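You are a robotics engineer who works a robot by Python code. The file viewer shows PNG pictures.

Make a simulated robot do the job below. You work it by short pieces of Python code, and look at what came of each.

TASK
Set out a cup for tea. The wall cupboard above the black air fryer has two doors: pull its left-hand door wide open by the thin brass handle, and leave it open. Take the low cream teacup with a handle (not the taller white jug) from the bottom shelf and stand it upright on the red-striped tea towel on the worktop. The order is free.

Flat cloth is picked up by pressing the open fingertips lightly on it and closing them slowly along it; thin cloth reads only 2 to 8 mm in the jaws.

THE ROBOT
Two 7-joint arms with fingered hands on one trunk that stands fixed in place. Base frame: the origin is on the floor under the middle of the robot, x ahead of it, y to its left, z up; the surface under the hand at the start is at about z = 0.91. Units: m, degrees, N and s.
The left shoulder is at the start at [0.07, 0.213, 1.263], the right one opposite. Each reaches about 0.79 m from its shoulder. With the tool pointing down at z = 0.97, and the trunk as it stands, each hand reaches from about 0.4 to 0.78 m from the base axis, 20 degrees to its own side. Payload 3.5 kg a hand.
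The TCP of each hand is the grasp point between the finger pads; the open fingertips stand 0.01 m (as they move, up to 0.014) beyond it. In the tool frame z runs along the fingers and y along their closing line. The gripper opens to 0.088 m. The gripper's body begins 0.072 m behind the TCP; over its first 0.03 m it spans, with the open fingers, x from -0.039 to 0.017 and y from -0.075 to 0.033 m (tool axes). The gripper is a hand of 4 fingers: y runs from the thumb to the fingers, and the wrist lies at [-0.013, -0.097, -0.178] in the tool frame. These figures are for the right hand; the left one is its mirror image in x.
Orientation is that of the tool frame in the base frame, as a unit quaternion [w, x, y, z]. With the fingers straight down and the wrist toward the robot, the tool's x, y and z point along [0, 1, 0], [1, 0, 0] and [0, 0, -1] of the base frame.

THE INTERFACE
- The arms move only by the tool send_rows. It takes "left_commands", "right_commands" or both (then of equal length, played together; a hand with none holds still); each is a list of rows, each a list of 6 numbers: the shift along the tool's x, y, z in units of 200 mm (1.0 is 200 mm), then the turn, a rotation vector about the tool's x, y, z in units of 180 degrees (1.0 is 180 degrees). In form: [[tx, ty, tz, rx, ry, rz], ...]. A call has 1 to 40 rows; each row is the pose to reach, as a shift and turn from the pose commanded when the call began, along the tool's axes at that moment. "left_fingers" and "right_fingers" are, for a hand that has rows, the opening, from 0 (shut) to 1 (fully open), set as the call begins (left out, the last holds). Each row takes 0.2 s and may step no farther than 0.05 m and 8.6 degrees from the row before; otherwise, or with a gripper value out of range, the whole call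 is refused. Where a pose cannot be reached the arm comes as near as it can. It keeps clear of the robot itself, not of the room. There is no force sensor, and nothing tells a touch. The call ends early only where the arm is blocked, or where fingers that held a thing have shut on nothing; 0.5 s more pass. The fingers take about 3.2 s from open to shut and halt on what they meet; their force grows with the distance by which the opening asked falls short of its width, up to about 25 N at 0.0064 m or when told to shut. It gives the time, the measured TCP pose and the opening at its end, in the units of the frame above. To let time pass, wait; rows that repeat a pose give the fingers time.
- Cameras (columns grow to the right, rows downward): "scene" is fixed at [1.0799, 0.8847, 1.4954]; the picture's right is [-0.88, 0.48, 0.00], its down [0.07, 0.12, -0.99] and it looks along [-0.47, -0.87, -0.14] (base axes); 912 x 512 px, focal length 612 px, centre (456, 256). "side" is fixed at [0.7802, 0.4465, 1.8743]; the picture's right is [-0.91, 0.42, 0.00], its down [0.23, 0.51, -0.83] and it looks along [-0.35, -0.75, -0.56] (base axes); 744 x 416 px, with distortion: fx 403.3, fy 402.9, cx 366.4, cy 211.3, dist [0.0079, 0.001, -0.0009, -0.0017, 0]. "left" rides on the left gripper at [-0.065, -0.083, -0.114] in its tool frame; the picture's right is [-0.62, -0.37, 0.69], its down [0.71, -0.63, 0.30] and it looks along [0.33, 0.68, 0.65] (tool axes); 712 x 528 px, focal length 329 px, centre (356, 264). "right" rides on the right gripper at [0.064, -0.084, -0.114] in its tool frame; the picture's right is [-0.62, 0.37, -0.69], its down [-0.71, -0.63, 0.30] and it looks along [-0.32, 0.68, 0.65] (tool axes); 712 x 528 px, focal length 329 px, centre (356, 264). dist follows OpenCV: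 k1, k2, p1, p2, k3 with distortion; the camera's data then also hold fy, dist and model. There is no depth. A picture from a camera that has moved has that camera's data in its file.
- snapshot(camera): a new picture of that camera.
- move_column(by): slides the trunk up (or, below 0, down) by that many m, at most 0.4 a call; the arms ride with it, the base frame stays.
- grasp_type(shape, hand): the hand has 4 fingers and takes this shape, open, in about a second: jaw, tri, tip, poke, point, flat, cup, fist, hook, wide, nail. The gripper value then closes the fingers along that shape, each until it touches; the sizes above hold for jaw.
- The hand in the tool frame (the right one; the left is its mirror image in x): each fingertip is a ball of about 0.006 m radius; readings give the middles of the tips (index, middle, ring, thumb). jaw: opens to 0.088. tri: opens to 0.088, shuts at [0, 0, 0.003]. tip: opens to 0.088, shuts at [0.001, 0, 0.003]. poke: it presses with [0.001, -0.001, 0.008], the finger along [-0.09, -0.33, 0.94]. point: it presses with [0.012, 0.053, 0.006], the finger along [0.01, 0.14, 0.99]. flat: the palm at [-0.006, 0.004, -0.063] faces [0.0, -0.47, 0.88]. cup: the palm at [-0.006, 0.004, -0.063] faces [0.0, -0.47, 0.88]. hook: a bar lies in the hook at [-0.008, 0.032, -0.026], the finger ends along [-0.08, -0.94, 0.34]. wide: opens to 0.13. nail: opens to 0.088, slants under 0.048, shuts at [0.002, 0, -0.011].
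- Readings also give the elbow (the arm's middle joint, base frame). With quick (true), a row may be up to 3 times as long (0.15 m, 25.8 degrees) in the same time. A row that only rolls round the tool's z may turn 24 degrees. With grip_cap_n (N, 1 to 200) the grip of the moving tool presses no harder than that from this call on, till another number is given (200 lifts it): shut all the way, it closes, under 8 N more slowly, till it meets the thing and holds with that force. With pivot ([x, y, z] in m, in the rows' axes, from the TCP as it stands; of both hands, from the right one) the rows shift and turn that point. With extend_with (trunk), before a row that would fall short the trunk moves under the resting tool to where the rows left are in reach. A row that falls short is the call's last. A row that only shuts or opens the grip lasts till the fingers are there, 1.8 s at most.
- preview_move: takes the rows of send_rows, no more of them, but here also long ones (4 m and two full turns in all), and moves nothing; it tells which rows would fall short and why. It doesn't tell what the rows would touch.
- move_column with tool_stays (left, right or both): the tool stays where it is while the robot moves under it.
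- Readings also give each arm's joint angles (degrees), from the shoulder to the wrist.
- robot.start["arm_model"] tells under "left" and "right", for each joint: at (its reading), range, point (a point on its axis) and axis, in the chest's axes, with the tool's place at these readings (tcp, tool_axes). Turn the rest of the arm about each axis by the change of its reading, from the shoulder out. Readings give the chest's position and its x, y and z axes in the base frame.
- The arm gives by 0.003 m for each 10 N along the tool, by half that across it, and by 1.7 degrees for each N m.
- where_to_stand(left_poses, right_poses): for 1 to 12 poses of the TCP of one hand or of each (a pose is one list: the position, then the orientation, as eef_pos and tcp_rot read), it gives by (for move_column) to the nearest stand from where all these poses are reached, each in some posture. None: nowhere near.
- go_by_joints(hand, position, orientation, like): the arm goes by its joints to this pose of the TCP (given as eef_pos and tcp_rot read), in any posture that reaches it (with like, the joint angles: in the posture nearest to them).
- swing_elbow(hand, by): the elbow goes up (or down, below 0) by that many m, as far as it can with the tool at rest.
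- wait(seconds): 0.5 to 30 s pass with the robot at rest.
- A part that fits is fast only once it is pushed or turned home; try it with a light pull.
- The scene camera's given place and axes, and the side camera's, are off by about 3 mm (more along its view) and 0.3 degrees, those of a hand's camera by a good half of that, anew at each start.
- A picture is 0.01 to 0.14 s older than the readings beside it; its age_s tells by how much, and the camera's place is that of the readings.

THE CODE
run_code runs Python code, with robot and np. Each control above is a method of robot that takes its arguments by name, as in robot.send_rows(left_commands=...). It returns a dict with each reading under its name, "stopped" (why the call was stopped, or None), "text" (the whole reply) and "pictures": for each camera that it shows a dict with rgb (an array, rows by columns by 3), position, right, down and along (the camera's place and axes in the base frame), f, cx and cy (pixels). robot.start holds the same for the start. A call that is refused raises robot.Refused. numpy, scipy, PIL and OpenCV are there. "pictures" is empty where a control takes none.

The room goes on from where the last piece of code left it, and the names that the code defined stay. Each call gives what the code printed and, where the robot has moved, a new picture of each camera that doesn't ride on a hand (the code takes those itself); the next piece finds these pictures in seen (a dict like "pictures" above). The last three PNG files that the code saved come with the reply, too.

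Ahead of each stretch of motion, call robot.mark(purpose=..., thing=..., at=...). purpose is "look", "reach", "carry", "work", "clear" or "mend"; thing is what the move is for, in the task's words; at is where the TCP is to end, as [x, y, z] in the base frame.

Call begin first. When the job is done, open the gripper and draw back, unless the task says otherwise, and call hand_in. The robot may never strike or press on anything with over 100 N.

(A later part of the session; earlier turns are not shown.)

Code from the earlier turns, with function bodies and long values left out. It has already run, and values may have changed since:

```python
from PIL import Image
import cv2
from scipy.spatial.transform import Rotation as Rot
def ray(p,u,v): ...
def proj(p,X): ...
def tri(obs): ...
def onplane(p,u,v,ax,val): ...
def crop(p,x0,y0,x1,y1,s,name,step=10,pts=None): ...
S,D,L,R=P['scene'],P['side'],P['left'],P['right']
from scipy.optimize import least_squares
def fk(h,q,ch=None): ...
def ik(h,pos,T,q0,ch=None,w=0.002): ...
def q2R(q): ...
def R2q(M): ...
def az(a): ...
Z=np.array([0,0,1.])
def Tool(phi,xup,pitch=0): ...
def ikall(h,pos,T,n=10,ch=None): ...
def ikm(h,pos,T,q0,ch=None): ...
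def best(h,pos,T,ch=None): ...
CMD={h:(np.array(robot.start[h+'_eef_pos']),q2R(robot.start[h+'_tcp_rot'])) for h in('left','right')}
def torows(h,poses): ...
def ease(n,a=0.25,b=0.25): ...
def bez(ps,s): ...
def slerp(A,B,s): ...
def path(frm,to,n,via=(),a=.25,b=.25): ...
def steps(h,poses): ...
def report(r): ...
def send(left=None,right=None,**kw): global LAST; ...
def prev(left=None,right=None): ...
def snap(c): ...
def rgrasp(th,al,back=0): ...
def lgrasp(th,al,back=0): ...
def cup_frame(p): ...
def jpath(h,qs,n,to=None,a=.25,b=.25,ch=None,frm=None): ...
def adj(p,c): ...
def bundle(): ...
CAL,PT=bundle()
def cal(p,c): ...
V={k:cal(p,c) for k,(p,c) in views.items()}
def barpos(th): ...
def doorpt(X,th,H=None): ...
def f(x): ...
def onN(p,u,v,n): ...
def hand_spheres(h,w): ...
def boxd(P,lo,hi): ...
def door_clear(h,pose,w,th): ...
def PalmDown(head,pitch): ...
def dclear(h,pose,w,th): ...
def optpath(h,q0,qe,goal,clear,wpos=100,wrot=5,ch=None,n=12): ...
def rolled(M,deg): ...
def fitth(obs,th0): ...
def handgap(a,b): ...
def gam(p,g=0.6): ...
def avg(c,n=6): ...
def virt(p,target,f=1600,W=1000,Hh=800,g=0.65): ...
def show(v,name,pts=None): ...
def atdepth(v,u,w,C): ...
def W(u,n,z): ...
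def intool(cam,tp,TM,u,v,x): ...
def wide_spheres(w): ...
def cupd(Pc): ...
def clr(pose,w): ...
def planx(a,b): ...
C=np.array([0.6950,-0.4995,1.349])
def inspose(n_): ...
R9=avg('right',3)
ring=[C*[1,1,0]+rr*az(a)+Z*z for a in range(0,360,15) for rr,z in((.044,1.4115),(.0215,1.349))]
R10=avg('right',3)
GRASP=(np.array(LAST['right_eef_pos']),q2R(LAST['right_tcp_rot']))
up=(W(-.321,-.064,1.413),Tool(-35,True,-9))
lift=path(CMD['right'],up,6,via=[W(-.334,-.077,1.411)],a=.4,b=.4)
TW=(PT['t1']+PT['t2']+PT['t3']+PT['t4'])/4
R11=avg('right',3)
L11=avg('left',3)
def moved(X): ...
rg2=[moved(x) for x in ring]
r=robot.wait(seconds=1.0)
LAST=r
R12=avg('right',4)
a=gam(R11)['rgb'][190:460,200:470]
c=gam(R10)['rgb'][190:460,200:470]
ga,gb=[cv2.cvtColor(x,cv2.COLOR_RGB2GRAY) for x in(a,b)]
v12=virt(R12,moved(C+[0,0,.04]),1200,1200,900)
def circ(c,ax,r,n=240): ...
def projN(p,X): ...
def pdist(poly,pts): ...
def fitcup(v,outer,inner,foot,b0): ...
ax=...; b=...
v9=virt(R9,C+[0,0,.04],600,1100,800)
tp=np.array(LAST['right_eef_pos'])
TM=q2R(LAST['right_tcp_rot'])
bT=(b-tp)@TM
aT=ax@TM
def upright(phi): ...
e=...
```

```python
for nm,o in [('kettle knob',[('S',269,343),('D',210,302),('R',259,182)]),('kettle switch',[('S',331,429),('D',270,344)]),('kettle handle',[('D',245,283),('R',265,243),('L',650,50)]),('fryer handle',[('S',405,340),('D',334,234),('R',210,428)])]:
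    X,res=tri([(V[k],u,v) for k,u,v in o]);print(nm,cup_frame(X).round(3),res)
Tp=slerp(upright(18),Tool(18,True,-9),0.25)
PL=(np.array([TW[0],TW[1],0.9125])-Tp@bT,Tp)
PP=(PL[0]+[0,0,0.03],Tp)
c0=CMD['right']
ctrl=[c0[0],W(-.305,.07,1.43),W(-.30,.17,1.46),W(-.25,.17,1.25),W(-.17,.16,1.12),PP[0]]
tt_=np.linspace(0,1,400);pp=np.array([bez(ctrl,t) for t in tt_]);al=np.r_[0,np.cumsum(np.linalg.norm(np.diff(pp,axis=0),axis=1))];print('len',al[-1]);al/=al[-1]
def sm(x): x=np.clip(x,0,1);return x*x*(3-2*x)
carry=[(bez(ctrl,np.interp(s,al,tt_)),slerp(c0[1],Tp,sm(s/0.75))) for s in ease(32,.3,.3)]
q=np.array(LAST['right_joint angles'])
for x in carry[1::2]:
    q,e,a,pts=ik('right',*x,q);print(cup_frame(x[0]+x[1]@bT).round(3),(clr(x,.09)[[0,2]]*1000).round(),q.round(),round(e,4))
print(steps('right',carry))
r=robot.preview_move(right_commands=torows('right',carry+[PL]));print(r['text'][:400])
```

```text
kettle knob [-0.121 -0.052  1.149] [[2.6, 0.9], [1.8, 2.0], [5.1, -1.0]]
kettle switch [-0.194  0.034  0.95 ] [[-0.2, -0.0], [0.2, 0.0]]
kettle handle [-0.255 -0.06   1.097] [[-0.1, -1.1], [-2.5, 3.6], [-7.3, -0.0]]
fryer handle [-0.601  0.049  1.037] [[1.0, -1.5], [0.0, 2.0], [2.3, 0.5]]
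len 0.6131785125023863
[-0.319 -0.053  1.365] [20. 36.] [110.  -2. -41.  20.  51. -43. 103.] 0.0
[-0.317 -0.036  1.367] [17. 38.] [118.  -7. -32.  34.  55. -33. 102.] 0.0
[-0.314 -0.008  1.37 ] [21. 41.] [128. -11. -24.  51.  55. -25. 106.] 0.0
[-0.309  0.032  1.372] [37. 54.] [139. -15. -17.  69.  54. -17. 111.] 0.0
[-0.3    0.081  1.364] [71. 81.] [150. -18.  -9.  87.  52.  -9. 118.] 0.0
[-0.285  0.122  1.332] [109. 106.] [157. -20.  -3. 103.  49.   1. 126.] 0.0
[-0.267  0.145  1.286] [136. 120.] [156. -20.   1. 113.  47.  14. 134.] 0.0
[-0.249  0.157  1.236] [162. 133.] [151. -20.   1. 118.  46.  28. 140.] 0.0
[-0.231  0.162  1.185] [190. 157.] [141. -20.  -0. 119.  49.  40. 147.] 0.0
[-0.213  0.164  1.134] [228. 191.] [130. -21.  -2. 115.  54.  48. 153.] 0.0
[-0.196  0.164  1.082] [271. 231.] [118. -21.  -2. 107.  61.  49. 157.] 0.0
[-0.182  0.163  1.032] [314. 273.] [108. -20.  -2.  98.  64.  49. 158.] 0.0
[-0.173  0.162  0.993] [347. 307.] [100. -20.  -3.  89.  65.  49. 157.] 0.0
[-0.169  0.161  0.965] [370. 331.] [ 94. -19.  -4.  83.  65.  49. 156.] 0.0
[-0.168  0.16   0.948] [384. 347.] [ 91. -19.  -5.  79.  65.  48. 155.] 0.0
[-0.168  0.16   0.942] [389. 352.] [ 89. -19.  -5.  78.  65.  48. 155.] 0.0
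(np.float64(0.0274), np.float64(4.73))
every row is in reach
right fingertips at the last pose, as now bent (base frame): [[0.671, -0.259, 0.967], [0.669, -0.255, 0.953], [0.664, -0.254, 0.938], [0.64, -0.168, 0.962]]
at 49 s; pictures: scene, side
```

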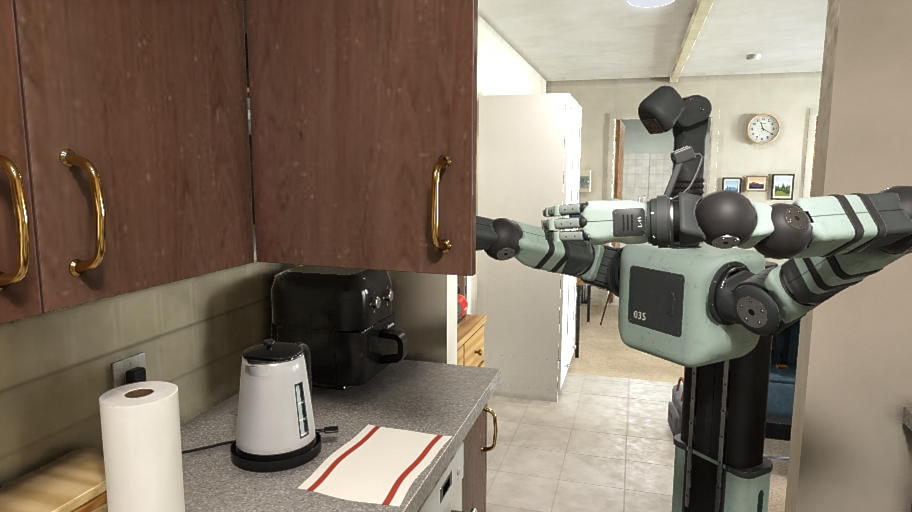

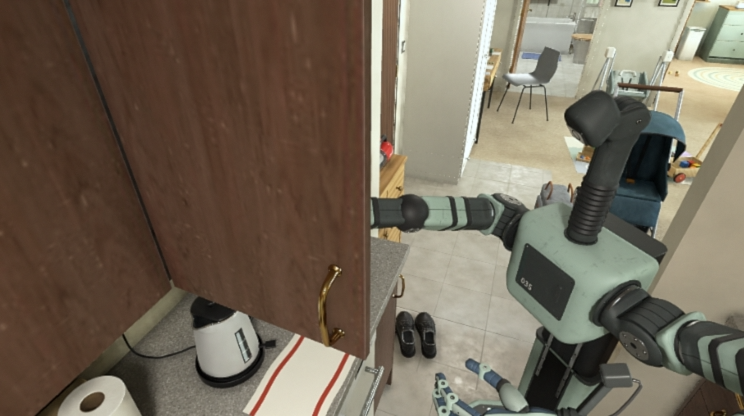

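```python
robot.mark(purpose='carry',thing='low cream teacup',at=PL[0].tolist())
r=send(right=carry)
R13=avg('right',3);L13=avg('left',3);S13=avg('scene',3)
tp=np.array(LAST['right_eef_pos']);TM=q2R(LAST['right_tcp_rot']);b=tp+TM@bT;ax=TM@aT;print(b,ax)
mdl=list(circ(b,ax,.0215,16))+list(circ(b+.062*ax,ax,.0435,20))
v13=virt(R13,b+[0,0,.04],1200,1200,900);show(v13,'a.png',mdl)
s13=virt(S13,b+[-0.04,0,.02],4000,1200,700,1);show(s13,'b.png',mdl)
l13=virt(L13,b+[-0.04,0,.02],1500,1000,800,1);show(l13,'c.png',mdl)
```

```text
stopped None clock 56.7 chest [0.0034, 0.0013, 1.2624]
left [0.5524 0.22   1.4295] err [ 0.0024  0.     -0.0005] [ 0.2  0.2 -0.1] grip 0.0339 [163.4, 53.6, 16.0, 94.6, -22.0, -27.3, 33.4] elbow [0.1481, 0.4458, 1.4269]
   tips [[-0.0054, 0.0225, 0.0038], [0.0102, 0.0238, 0.0033], [0.0237, 0.024, 0.0002], [0.0006, -0.0237, 0.0022]]
right [ 0.6525 -0.2142  0.992 ] err [ 0.0012 -0.0008  0.    ] [0.1 0.  0.4] grip 0.08 [91.5, -8.5, 9.6, 78.5, 67.4, 59.6, 143.3] elbow [0.3629, -0.1619, 1.2405]
   tips [[0.0048, 0.0497, 0.0024], [-0.0087, 0.0433, 0.0039], [-0.0224, 0.0422, 0.0003], [0.0001, -0.0473, 0.0017]]
[ 0.64962978 -0.21218791  0.94254221] [0.02205256 0.00898177 0.99971647]
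at 57 s; pictures: scene, side, a.png, b.png, c.png
```

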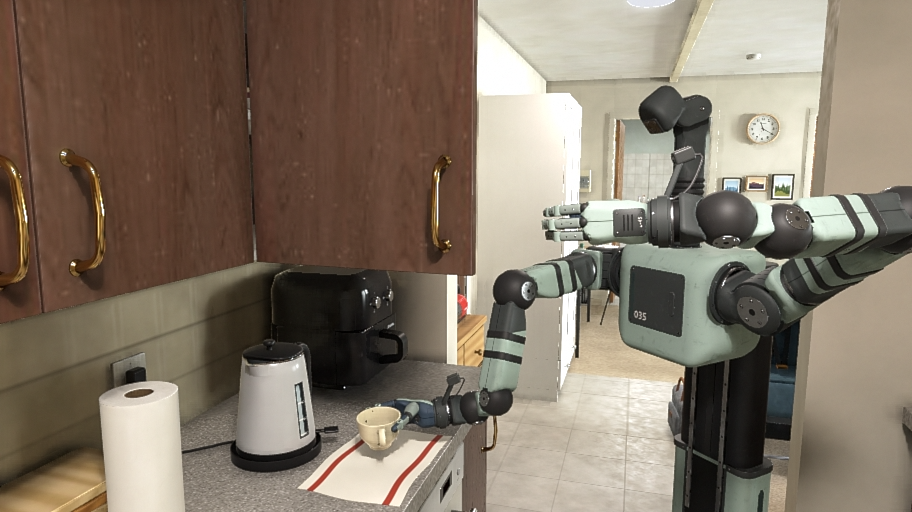

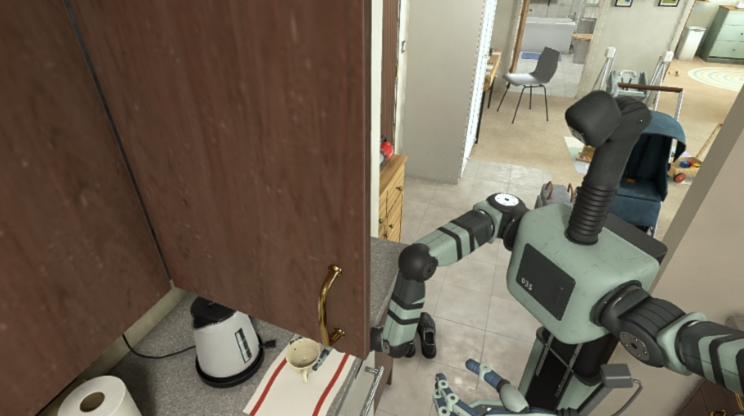

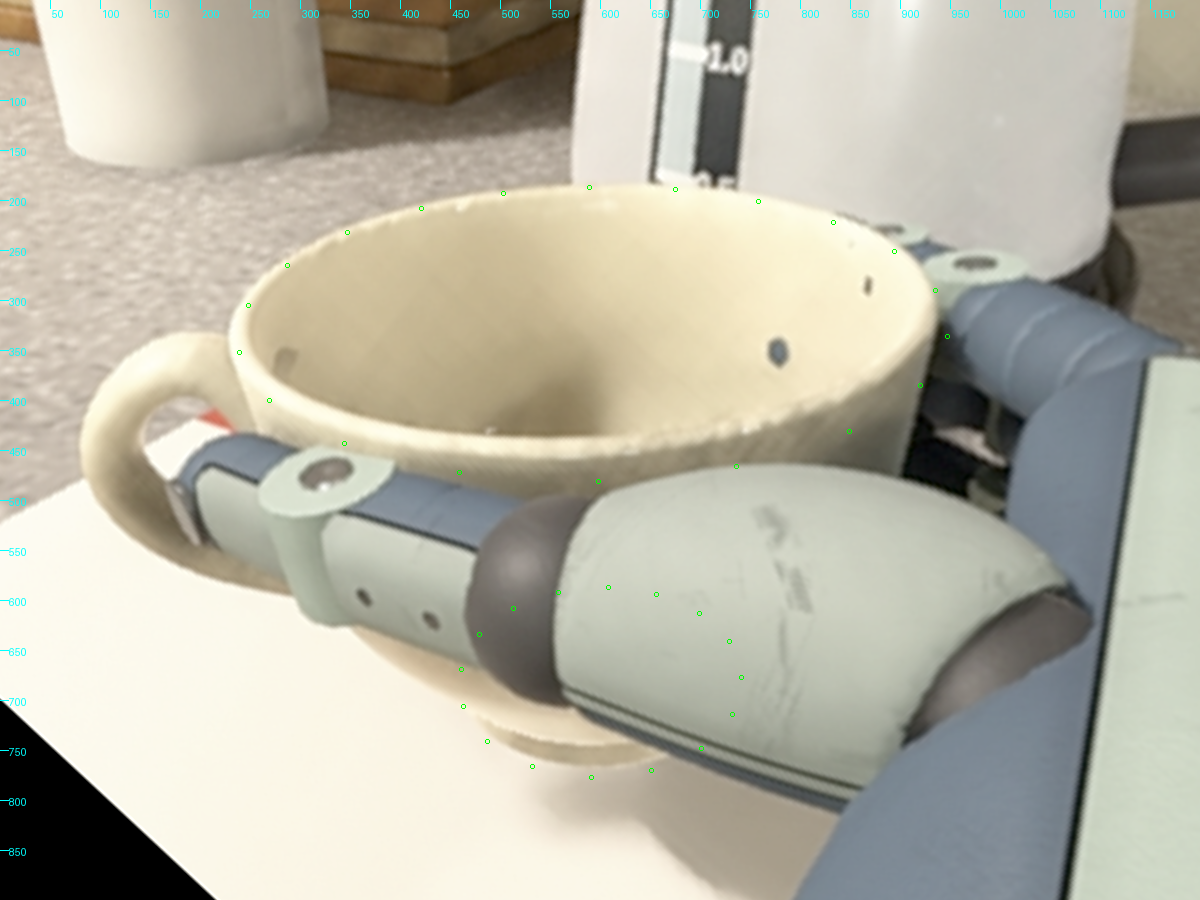

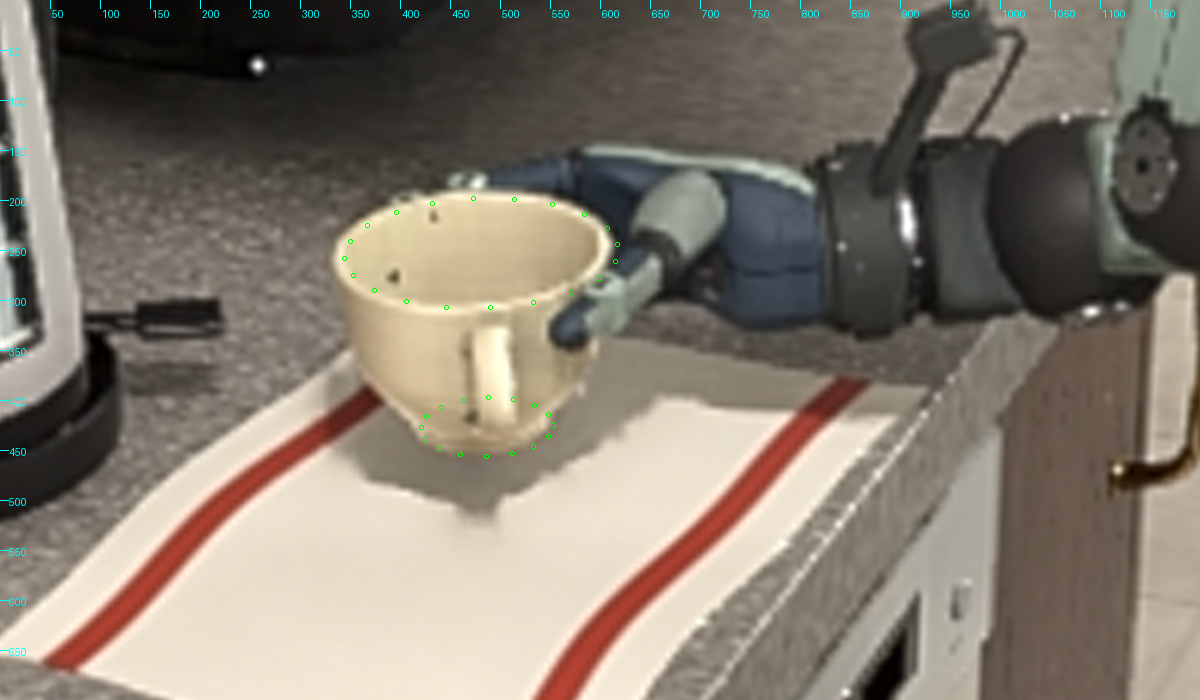

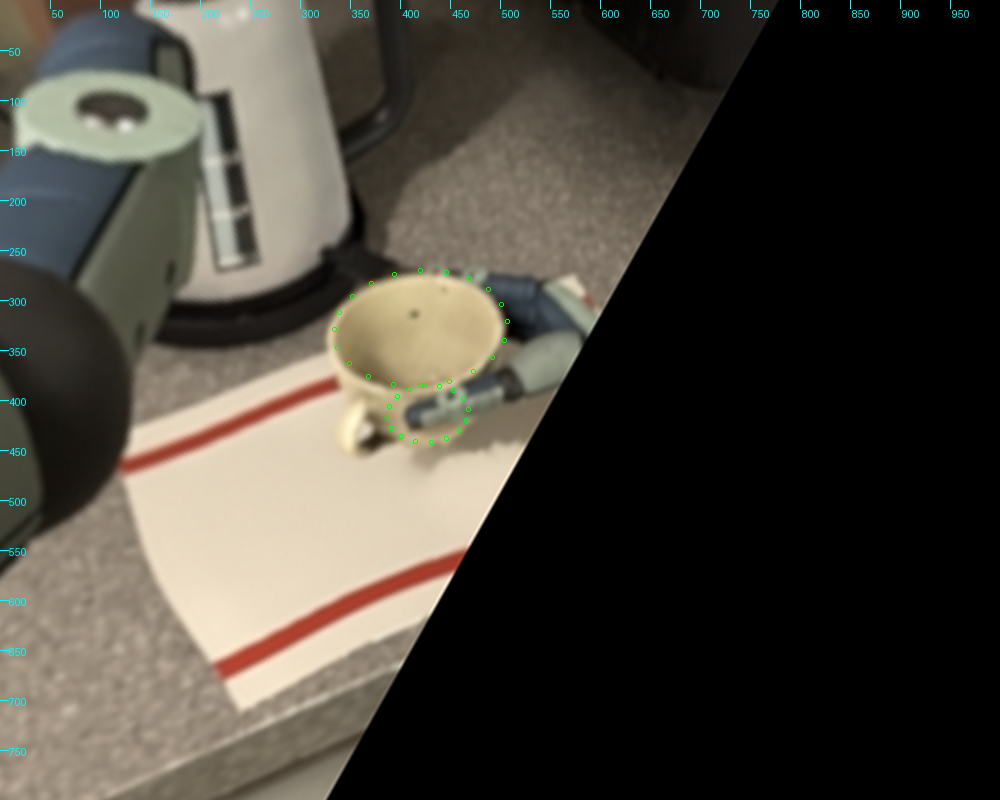

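```python
b2,ax2,e=fitcup(v13,[(229,335),(243,295),(300,248),(400,210),(500,191),(600,184),(700,187),(800,205),(880,238),(930,290)],[(280,378),(350,412),(500,434),(650,427),(800,392),(880,345)],[(500,738),(545,758),(590,765),(630,763),(660,757)],b)
print(b2.round(4),ax2.round(3),e)
bT=(b2-tp)@TM;aT=ax2@TM
k=np.cross(ax2,Z);Tn=Rot.from_rotvec(k*0.5).as_matrix()@CMD['right'][1]
PL=(np.array([b2[0]-.001,b2[1]+.001,0.9115])-Tn@bT,Tn)
s=wide_spheres(.11);print(PL[0],'low',((PL[0]+s[:,:3]@Tn.T)[:,2]-s[:,3]).min())
assert abs(PL[0][2]-0.960)<0.003
dn=path(CMD['right'],PL,8,a=.25,b=.7)
r=robot.preview_move(right_commands=torows('right',dn));assert 'every row' in r['text'],r['text']
robot.mark(purpose='carry',thing='low cream teacup',at=PL[0].tolist())
r=send(right=dn)
R14=avg('right',3);S14=avg('scene',3)
tp=np.array(LAST['right_eef_pos']);TM=q2R(LAST['right_tcp_rot']);b=tp+TM@bT;ax=TM@aT;print(b,ax)
mdl=list(circ(b,ax,.0215,16))+list(circ(b+.062*ax,ax,.0435,20))
show(virt(R14,b+[0,0,.04],1200,1200,900,1),'a.png',mdl);show(virt(S14,b+[-0.04,0,.02],4000,1200,700,1),'b.png')
ga,gb=[cv2.cvtColor(x['rgb'][190:460,200:470],cv2.COLOR_RGB2GRAY) for x in(R13,R14)]
Image.fromarray(np.dstack([ga,gb,gb])).resize((1080,1080),Image.BICUBIC).save('c.png')
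```

```text
[ 0.65   -0.2123  0.944 ] [0.058 0.027 0.998] 1.5048507965006124
[ 0.65004562 -0.21378604  0.95951127] low 0.9175703473868172
stopped None clock 58.5 chest [0.0031, 0.0014, 1.2625]
left [0.552  0.2201 1.4297] err [ 0.002   0.0001 -0.0003] [ 0.2  0.2 -0.1] grip 0.0339 [163.4, 53.6, 16.0, 94.6, -22.0, -27.3, 33.4] elbow [0.1481, 0.4458, 1.4269]
   tips [[-0.0054, 0.0225, 0.0038], [0.0102, 0.0238, 0.0033], [0.0237, 0.024, 0.0002], [0.0006, -0.0237, 0.0022]]
right [ 0.6517 -0.2139  0.9614] err [ 0.0017 -0.0001  0.0019] [-0.   0.2  0.3] grip 0.0799 [84.3, -8.2, 9.2, 70.2, 66.1, 61.2, 142.3] elbow [0.3555, -0.1647, 1.2047]
   tips [[0.0046, 0.0494, 0.002], [-0.0087, 0.0433, 0.0039], [-0.0224, 0.0422, 0.0003], [0.0001, -0.0473, 0.0017]]
[ 0.65048307 -0.2114117   0.91339077] [0.03164993 0.01512739 0.99938453]
at 59 s; pictures: scene, side, a.png, b.png, c.png
```

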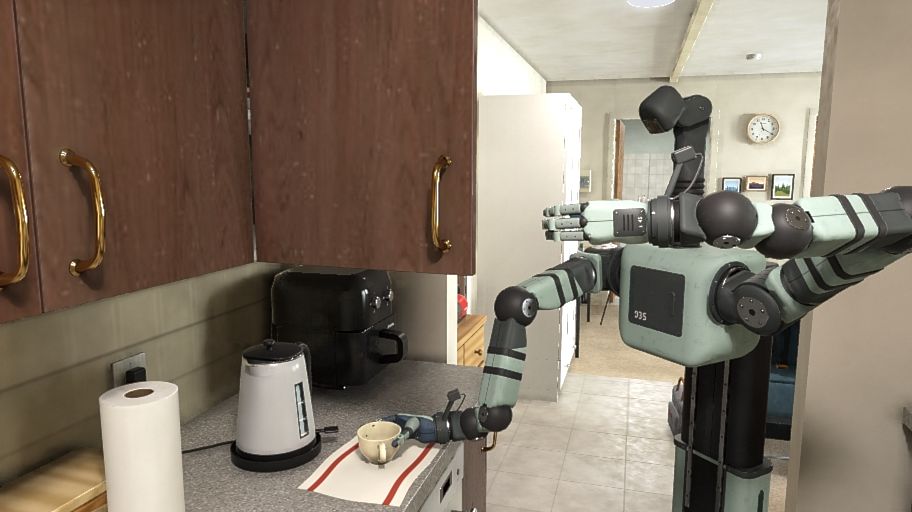

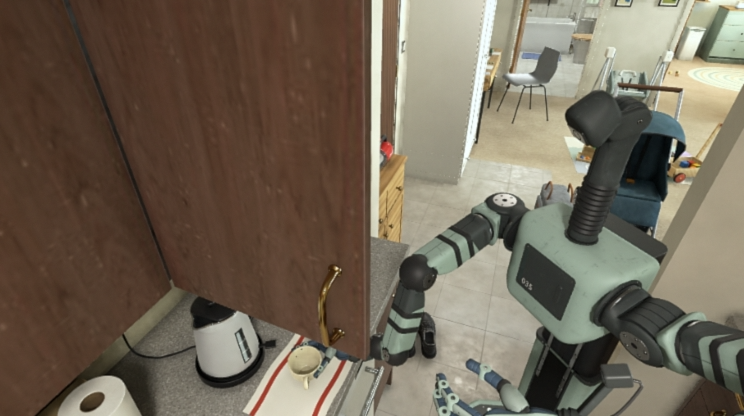

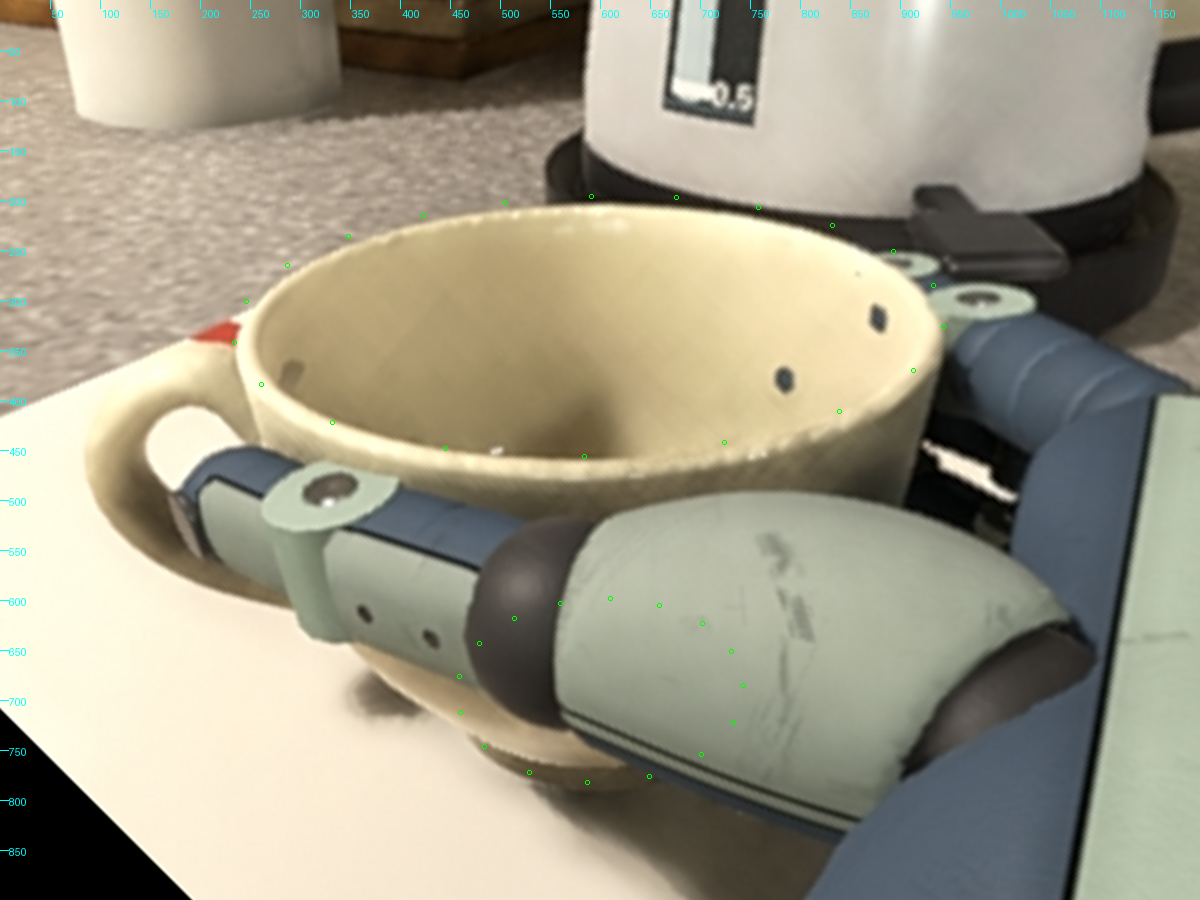

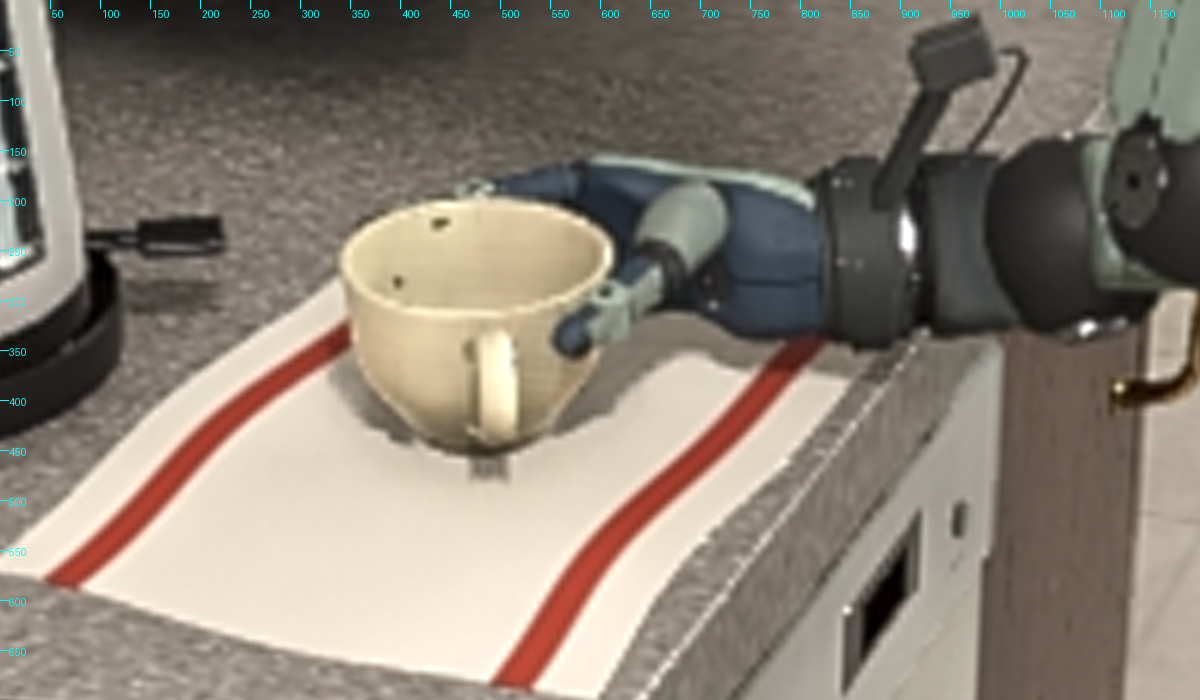

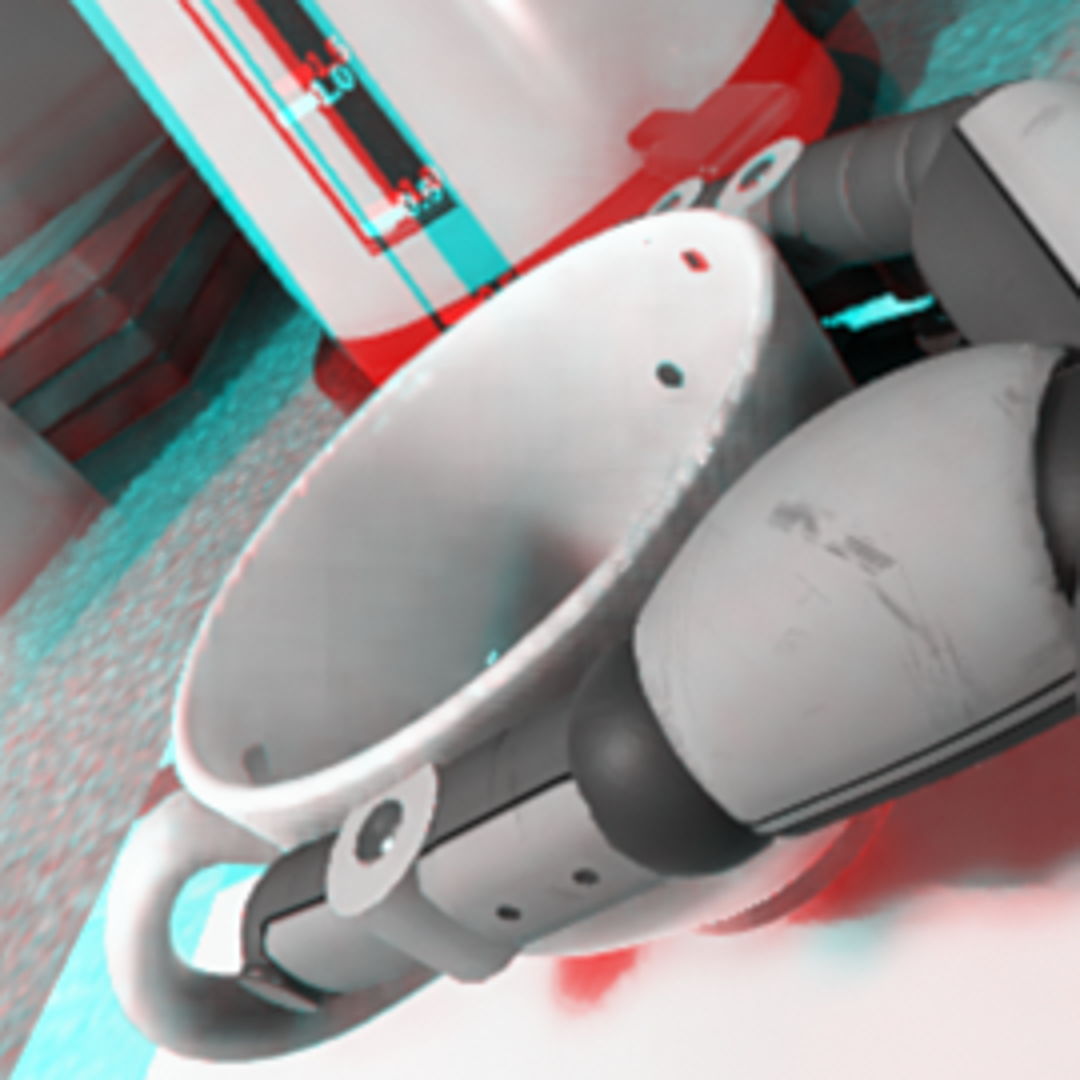

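```python
seat=(CMD['right'][0]-[0,0,0.002],CMD['right'][1])
r=send(right=[seat])
zt=seat[1][:,2]*[1,1,0];zt/=np.linalg.norm(zt)
END=(seat[0]-0.13*zt+[0,0,0.13],Tool(18,True,-18))
ret=path(seat,END,12,via=[seat[0]-0.085*zt+[0,0,0.02]],a=.45,b=.35)
print(robot.preview_move(right_commands=torows('right',ret))['text'][:300])
robot.mark(purpose='clear',thing='low cream teacup',at=END[0].tolist())
r=send(right=[seat],right_fingers=0.95)
R15=avg('right',3);S15=avg('scene',3)
show(virt(R15,b+[0,0,.04],1000,1200,900,1),'a.png');show(virt(S15,b+[-0.04,0,.02],4000,1200,700,1),'b.png')
```

```text
stopped None clock 59.1 chest [0.003, -0.0006, 1.2625]
left [0.5497 0.2209 1.4299] err [-0.0003  0.0009 -0.0001] [ 0.2  0.2 -0.1] grip 0.0339 [163.3, 53.6, 16.0, 94.5, -22.1, -27.3, 33.4] elbow [0.151, 0.4442, 1.4291]
   tips [[-0.0054, 0.0225, 0.0038], [0.0102, 0.0238, 0.0033], [0.0237, 0.024, 0.0002], [0.0006, -0.0237, 0.0022]]
right [ 0.6519 -0.2138  0.9591] err [ 0.0019 -0.      0.0016] [-0.1  0.1  0.3] grip 0.0799 [83.9, -8.3, 9.1, 69.5, 65.9, 61.2, 141.9] elbow [0.3576, -0.1666, 1.2069]
   tips [[0.0046, 0.0494, 0.002], [-0.0087, 0.0433, 0.0039], [-0.0224, 0.0422, 0.0003], [0.0001, -0.0473, 0.0017]]
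every row is in reach
right fingertips at the last pose, as now bent (base frame): [[0.547, -0.3, 1.092], [0.542, -0.294, 1.078], [0.535, -0.296, 1.066], [0.515, -0.208, 1.087]]
stopped None clock 60.9 chest [0.0035, 0.0029, 1.2613]
left [0.5517 0.2201 1.4297] err [ 0.0017  0.0001 -0.0003] [ 0.2  0.2 -0.1] grip 0.0339 [163.4, 53.6, 16.0, 94.6, -22.0, -27.3, 33.4] elbow [0.151, 0.4442, 1.4291]
   tips [[-0.0054, 0.0225, 0.0038], [0.0102, 0.0238, 0.0033], [0.0237, 0.024, 0.0002], [0.0006, -0.0237, 0.0022]]
right [ 0.6516 -0.212   0.9588] err [0.0016 0.0018 0.0013] [-0.1  0.3  0.3] grip 0.1253 [83.8, -8.3, 9.1, 69.5, 65.8, 61.1, 141.9] elbow [0.3576, -0.1666, 1.2069]
   tips [[0.0048, 0.0678, -0.0114], [-0.0088, 0.0674, -0.0089], [-0.0233, 0.0679, -0.0125], [-0.0003, -0.0684, -0.0104]]
at 61 s; pictures: scene, side, a.png, b.png
```

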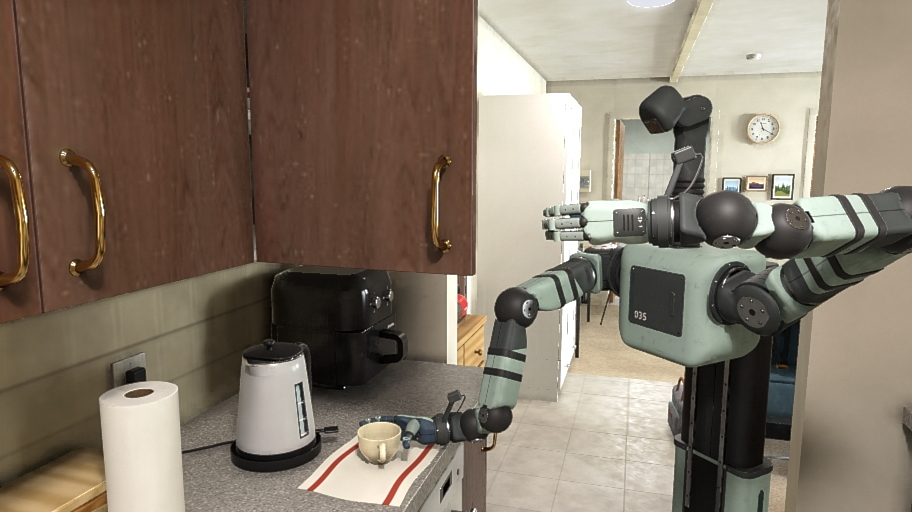

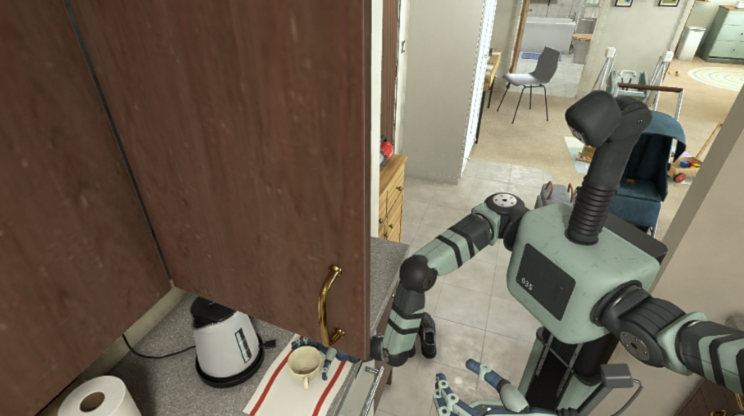

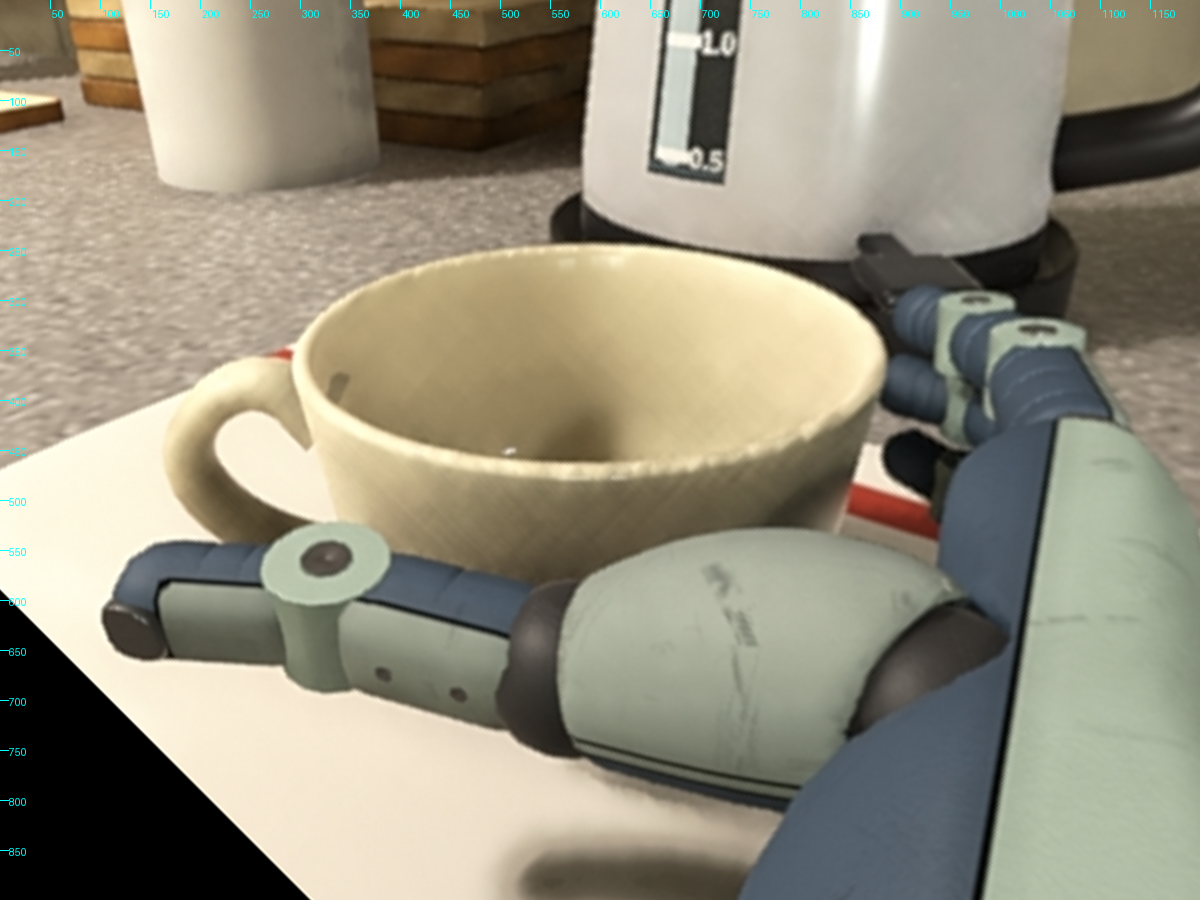

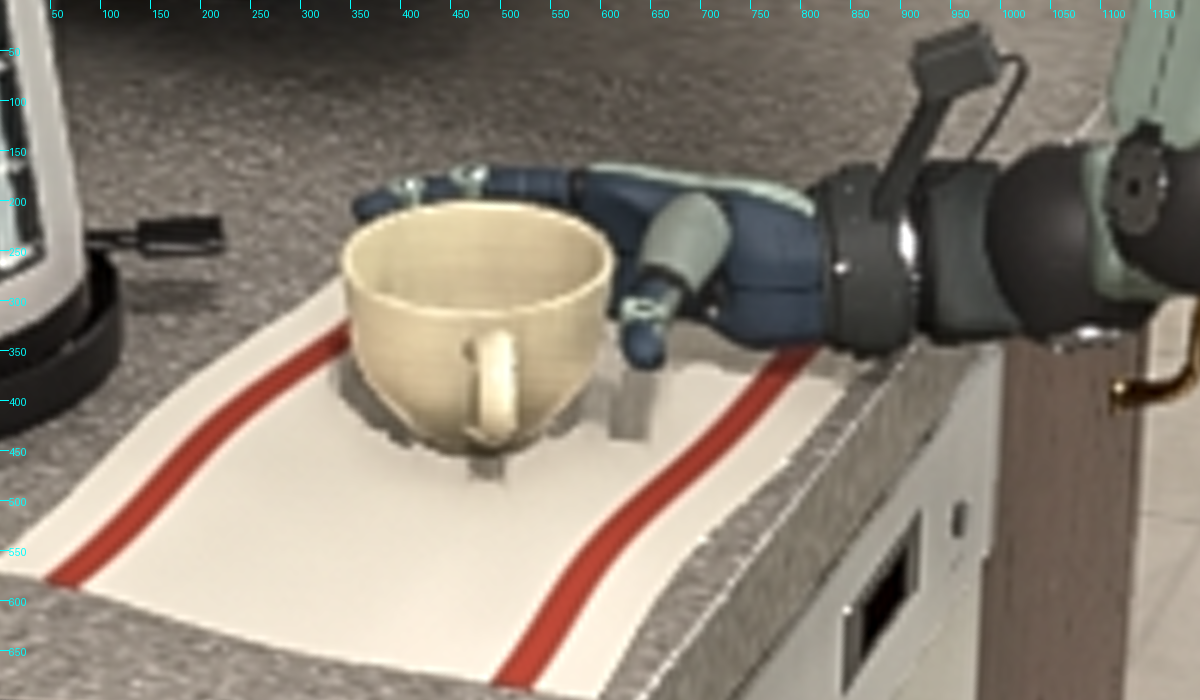

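```python
lh=[CMD['left']]*len(ret)
r=prev(left=lh,right=ret);assert 'every row' in r['text']
robot.mark(purpose='clear',thing='low cream teacup',at=END[0].tolist())
r=send(left=lh,right=ret,left_fingers=1.0,right_fingers=1.0)
R16=avg('right',3);S16=avg('scene',3);L16=avg('left',3)
print('door',fitth([(S16,PT['Ltop'],446.5,160.5),(S16,PT['Lbot'],446.5,246)],93))
show(virt(R16,b+[0,0,.03],700,1000,750,1),'a.png');show(virt(L16,C+[0,0,.04],1800,1000,700),'b.png')
ga,gb=[cv2.cvtColor(x['rgb'],cv2.COLOR_RGB2GRAY)[230:,:520] for x in(S,S16)]
Image.fromarray(np.dstack([ga,gb,gb])).resize((1560,846),Image.BICUBIC).save('c.png')
```

```text
every row is in reach
left fingertips at the last pose, as now bent (base frame): [[0.573, 0.218, 1.434], [0.574, 0.22, 1.419], [0.574, 0.225, 1.407], [0.526, 0.215, 1.429]]
right fingertips at the last pose, as now bent (base frame): [[0.54, -0.321, 1.096], [0.538, -0.322, 1.082], [0.531, -0.324, 1.07], [0.498, -0.192, 1.091]]
stopped None clock 66.1 chest [0.0041, 0.0005, 1.2621]
left [0.5516 0.2205 1.43  ] err [0.0016 0.0005 0.    ] [ 0.2  0.2 -0.1] grip 0.08 [163.2, 53.7, 16.0, 94.2, -22.1, -27.6, 33.4] elbow [0.149, 0.4456, 1.4254]
   tips [[-0.0052, 0.0503, 0.0017], [0.0103, 0.0494, 0.0034], [0.0232, 0.0503, 0.0008], [-0.0007, -0.0507, 0.0017]]
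right [ 0.5282 -0.2532  1.0859] err [ 0.0017  0.0009 -0.0016] [-0.1 -0.2  0.1] grip 0.1299 [110.4, 53.3, 37.4, 132.1, 4.3, 89.0, 28.7] elbow [0.257, -0.4403, 1.3074]
   tips [[0.005, 0.0702, -0.0129], [-0.0089, 0.071, -0.0109], [-0.0224, 0.0716, -0.0153], [-0.0003, -0.0708, -0.0125]]
door (np.float64(90.92172627071552), array([-0.7,  0.8, -0.5, -3. ]))
at 72 s; pictures: scene, side, a.png, b.png, c.png
```

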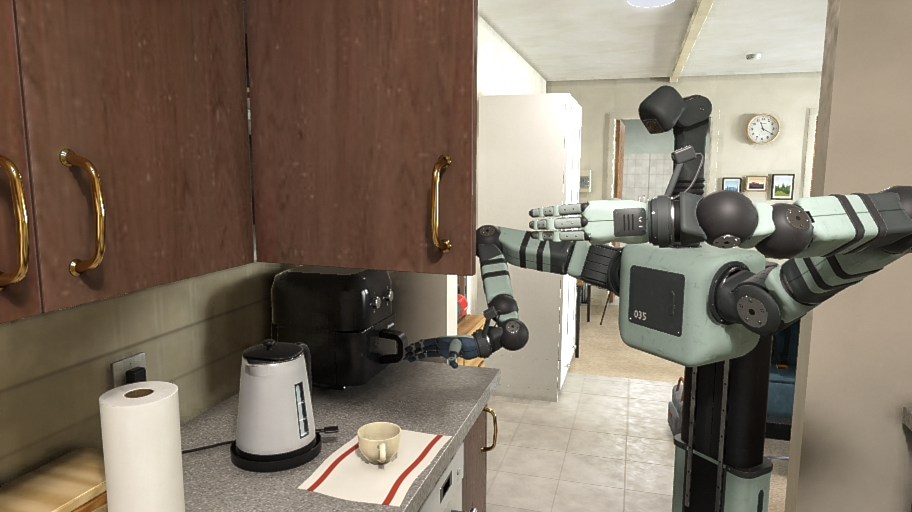

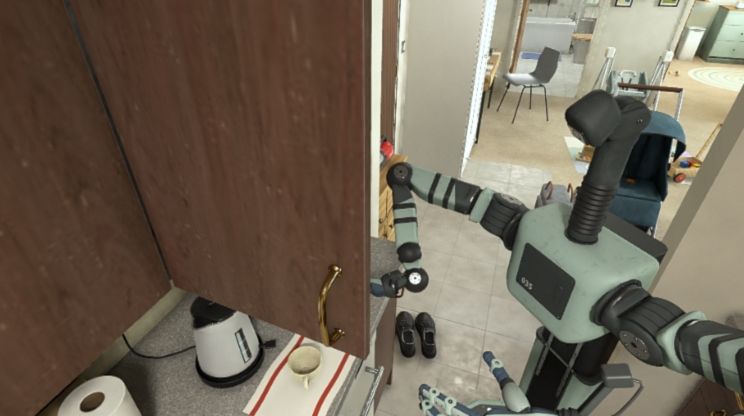

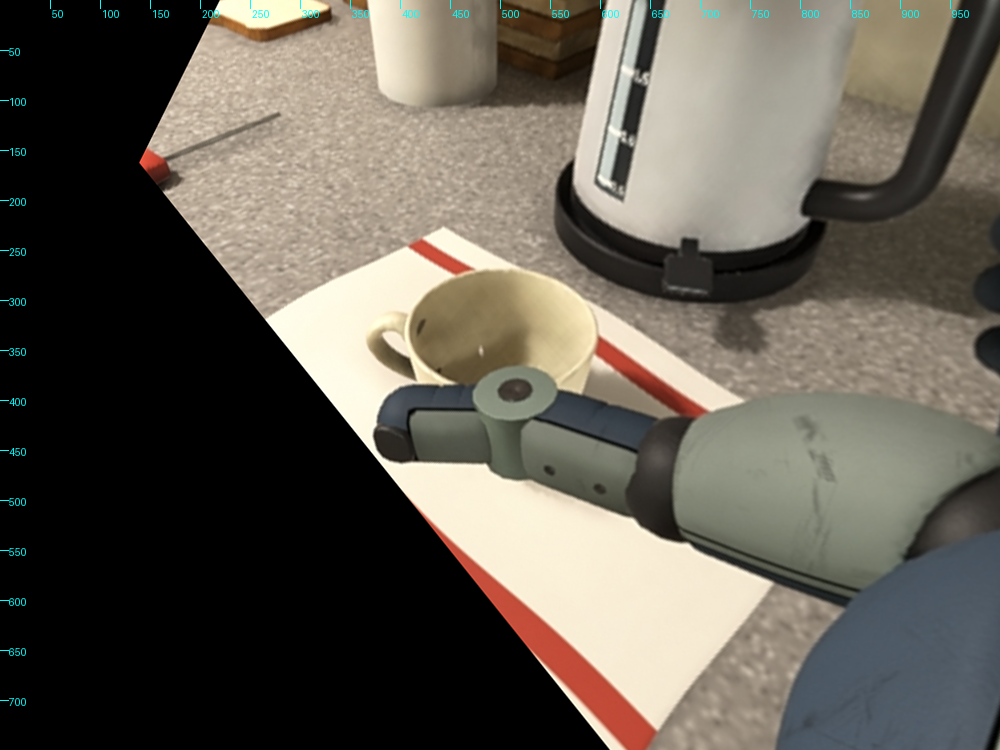

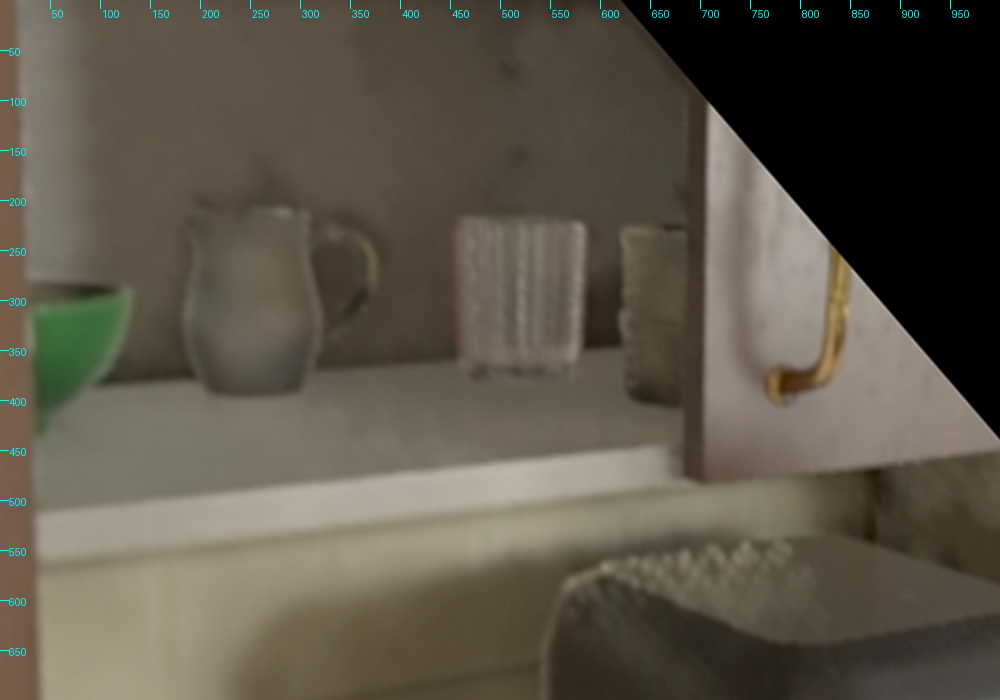

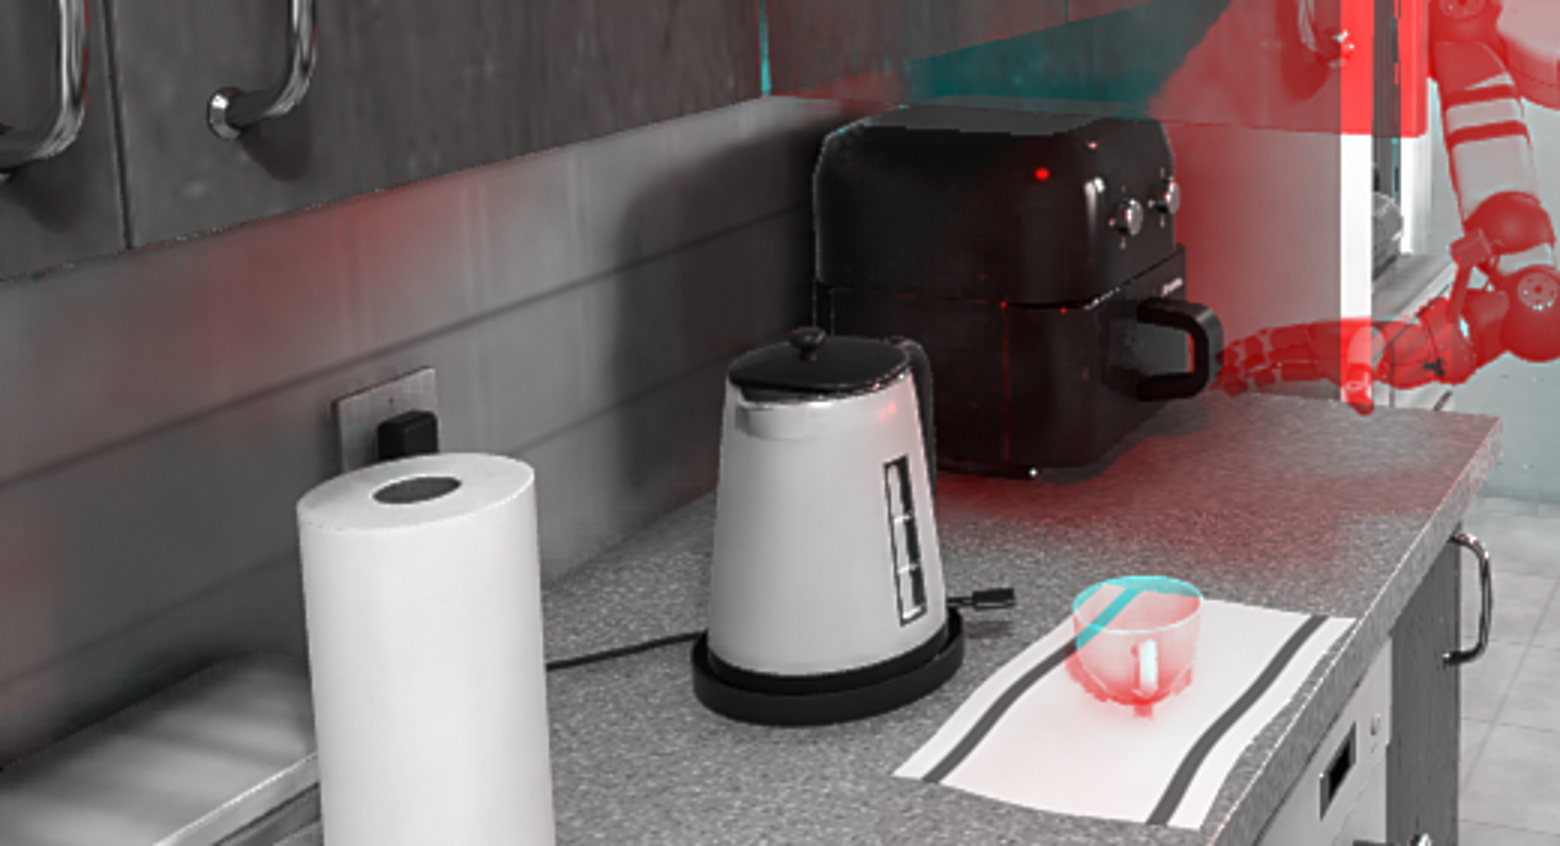

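Request:
hand_in()

```text
Handed in.
```

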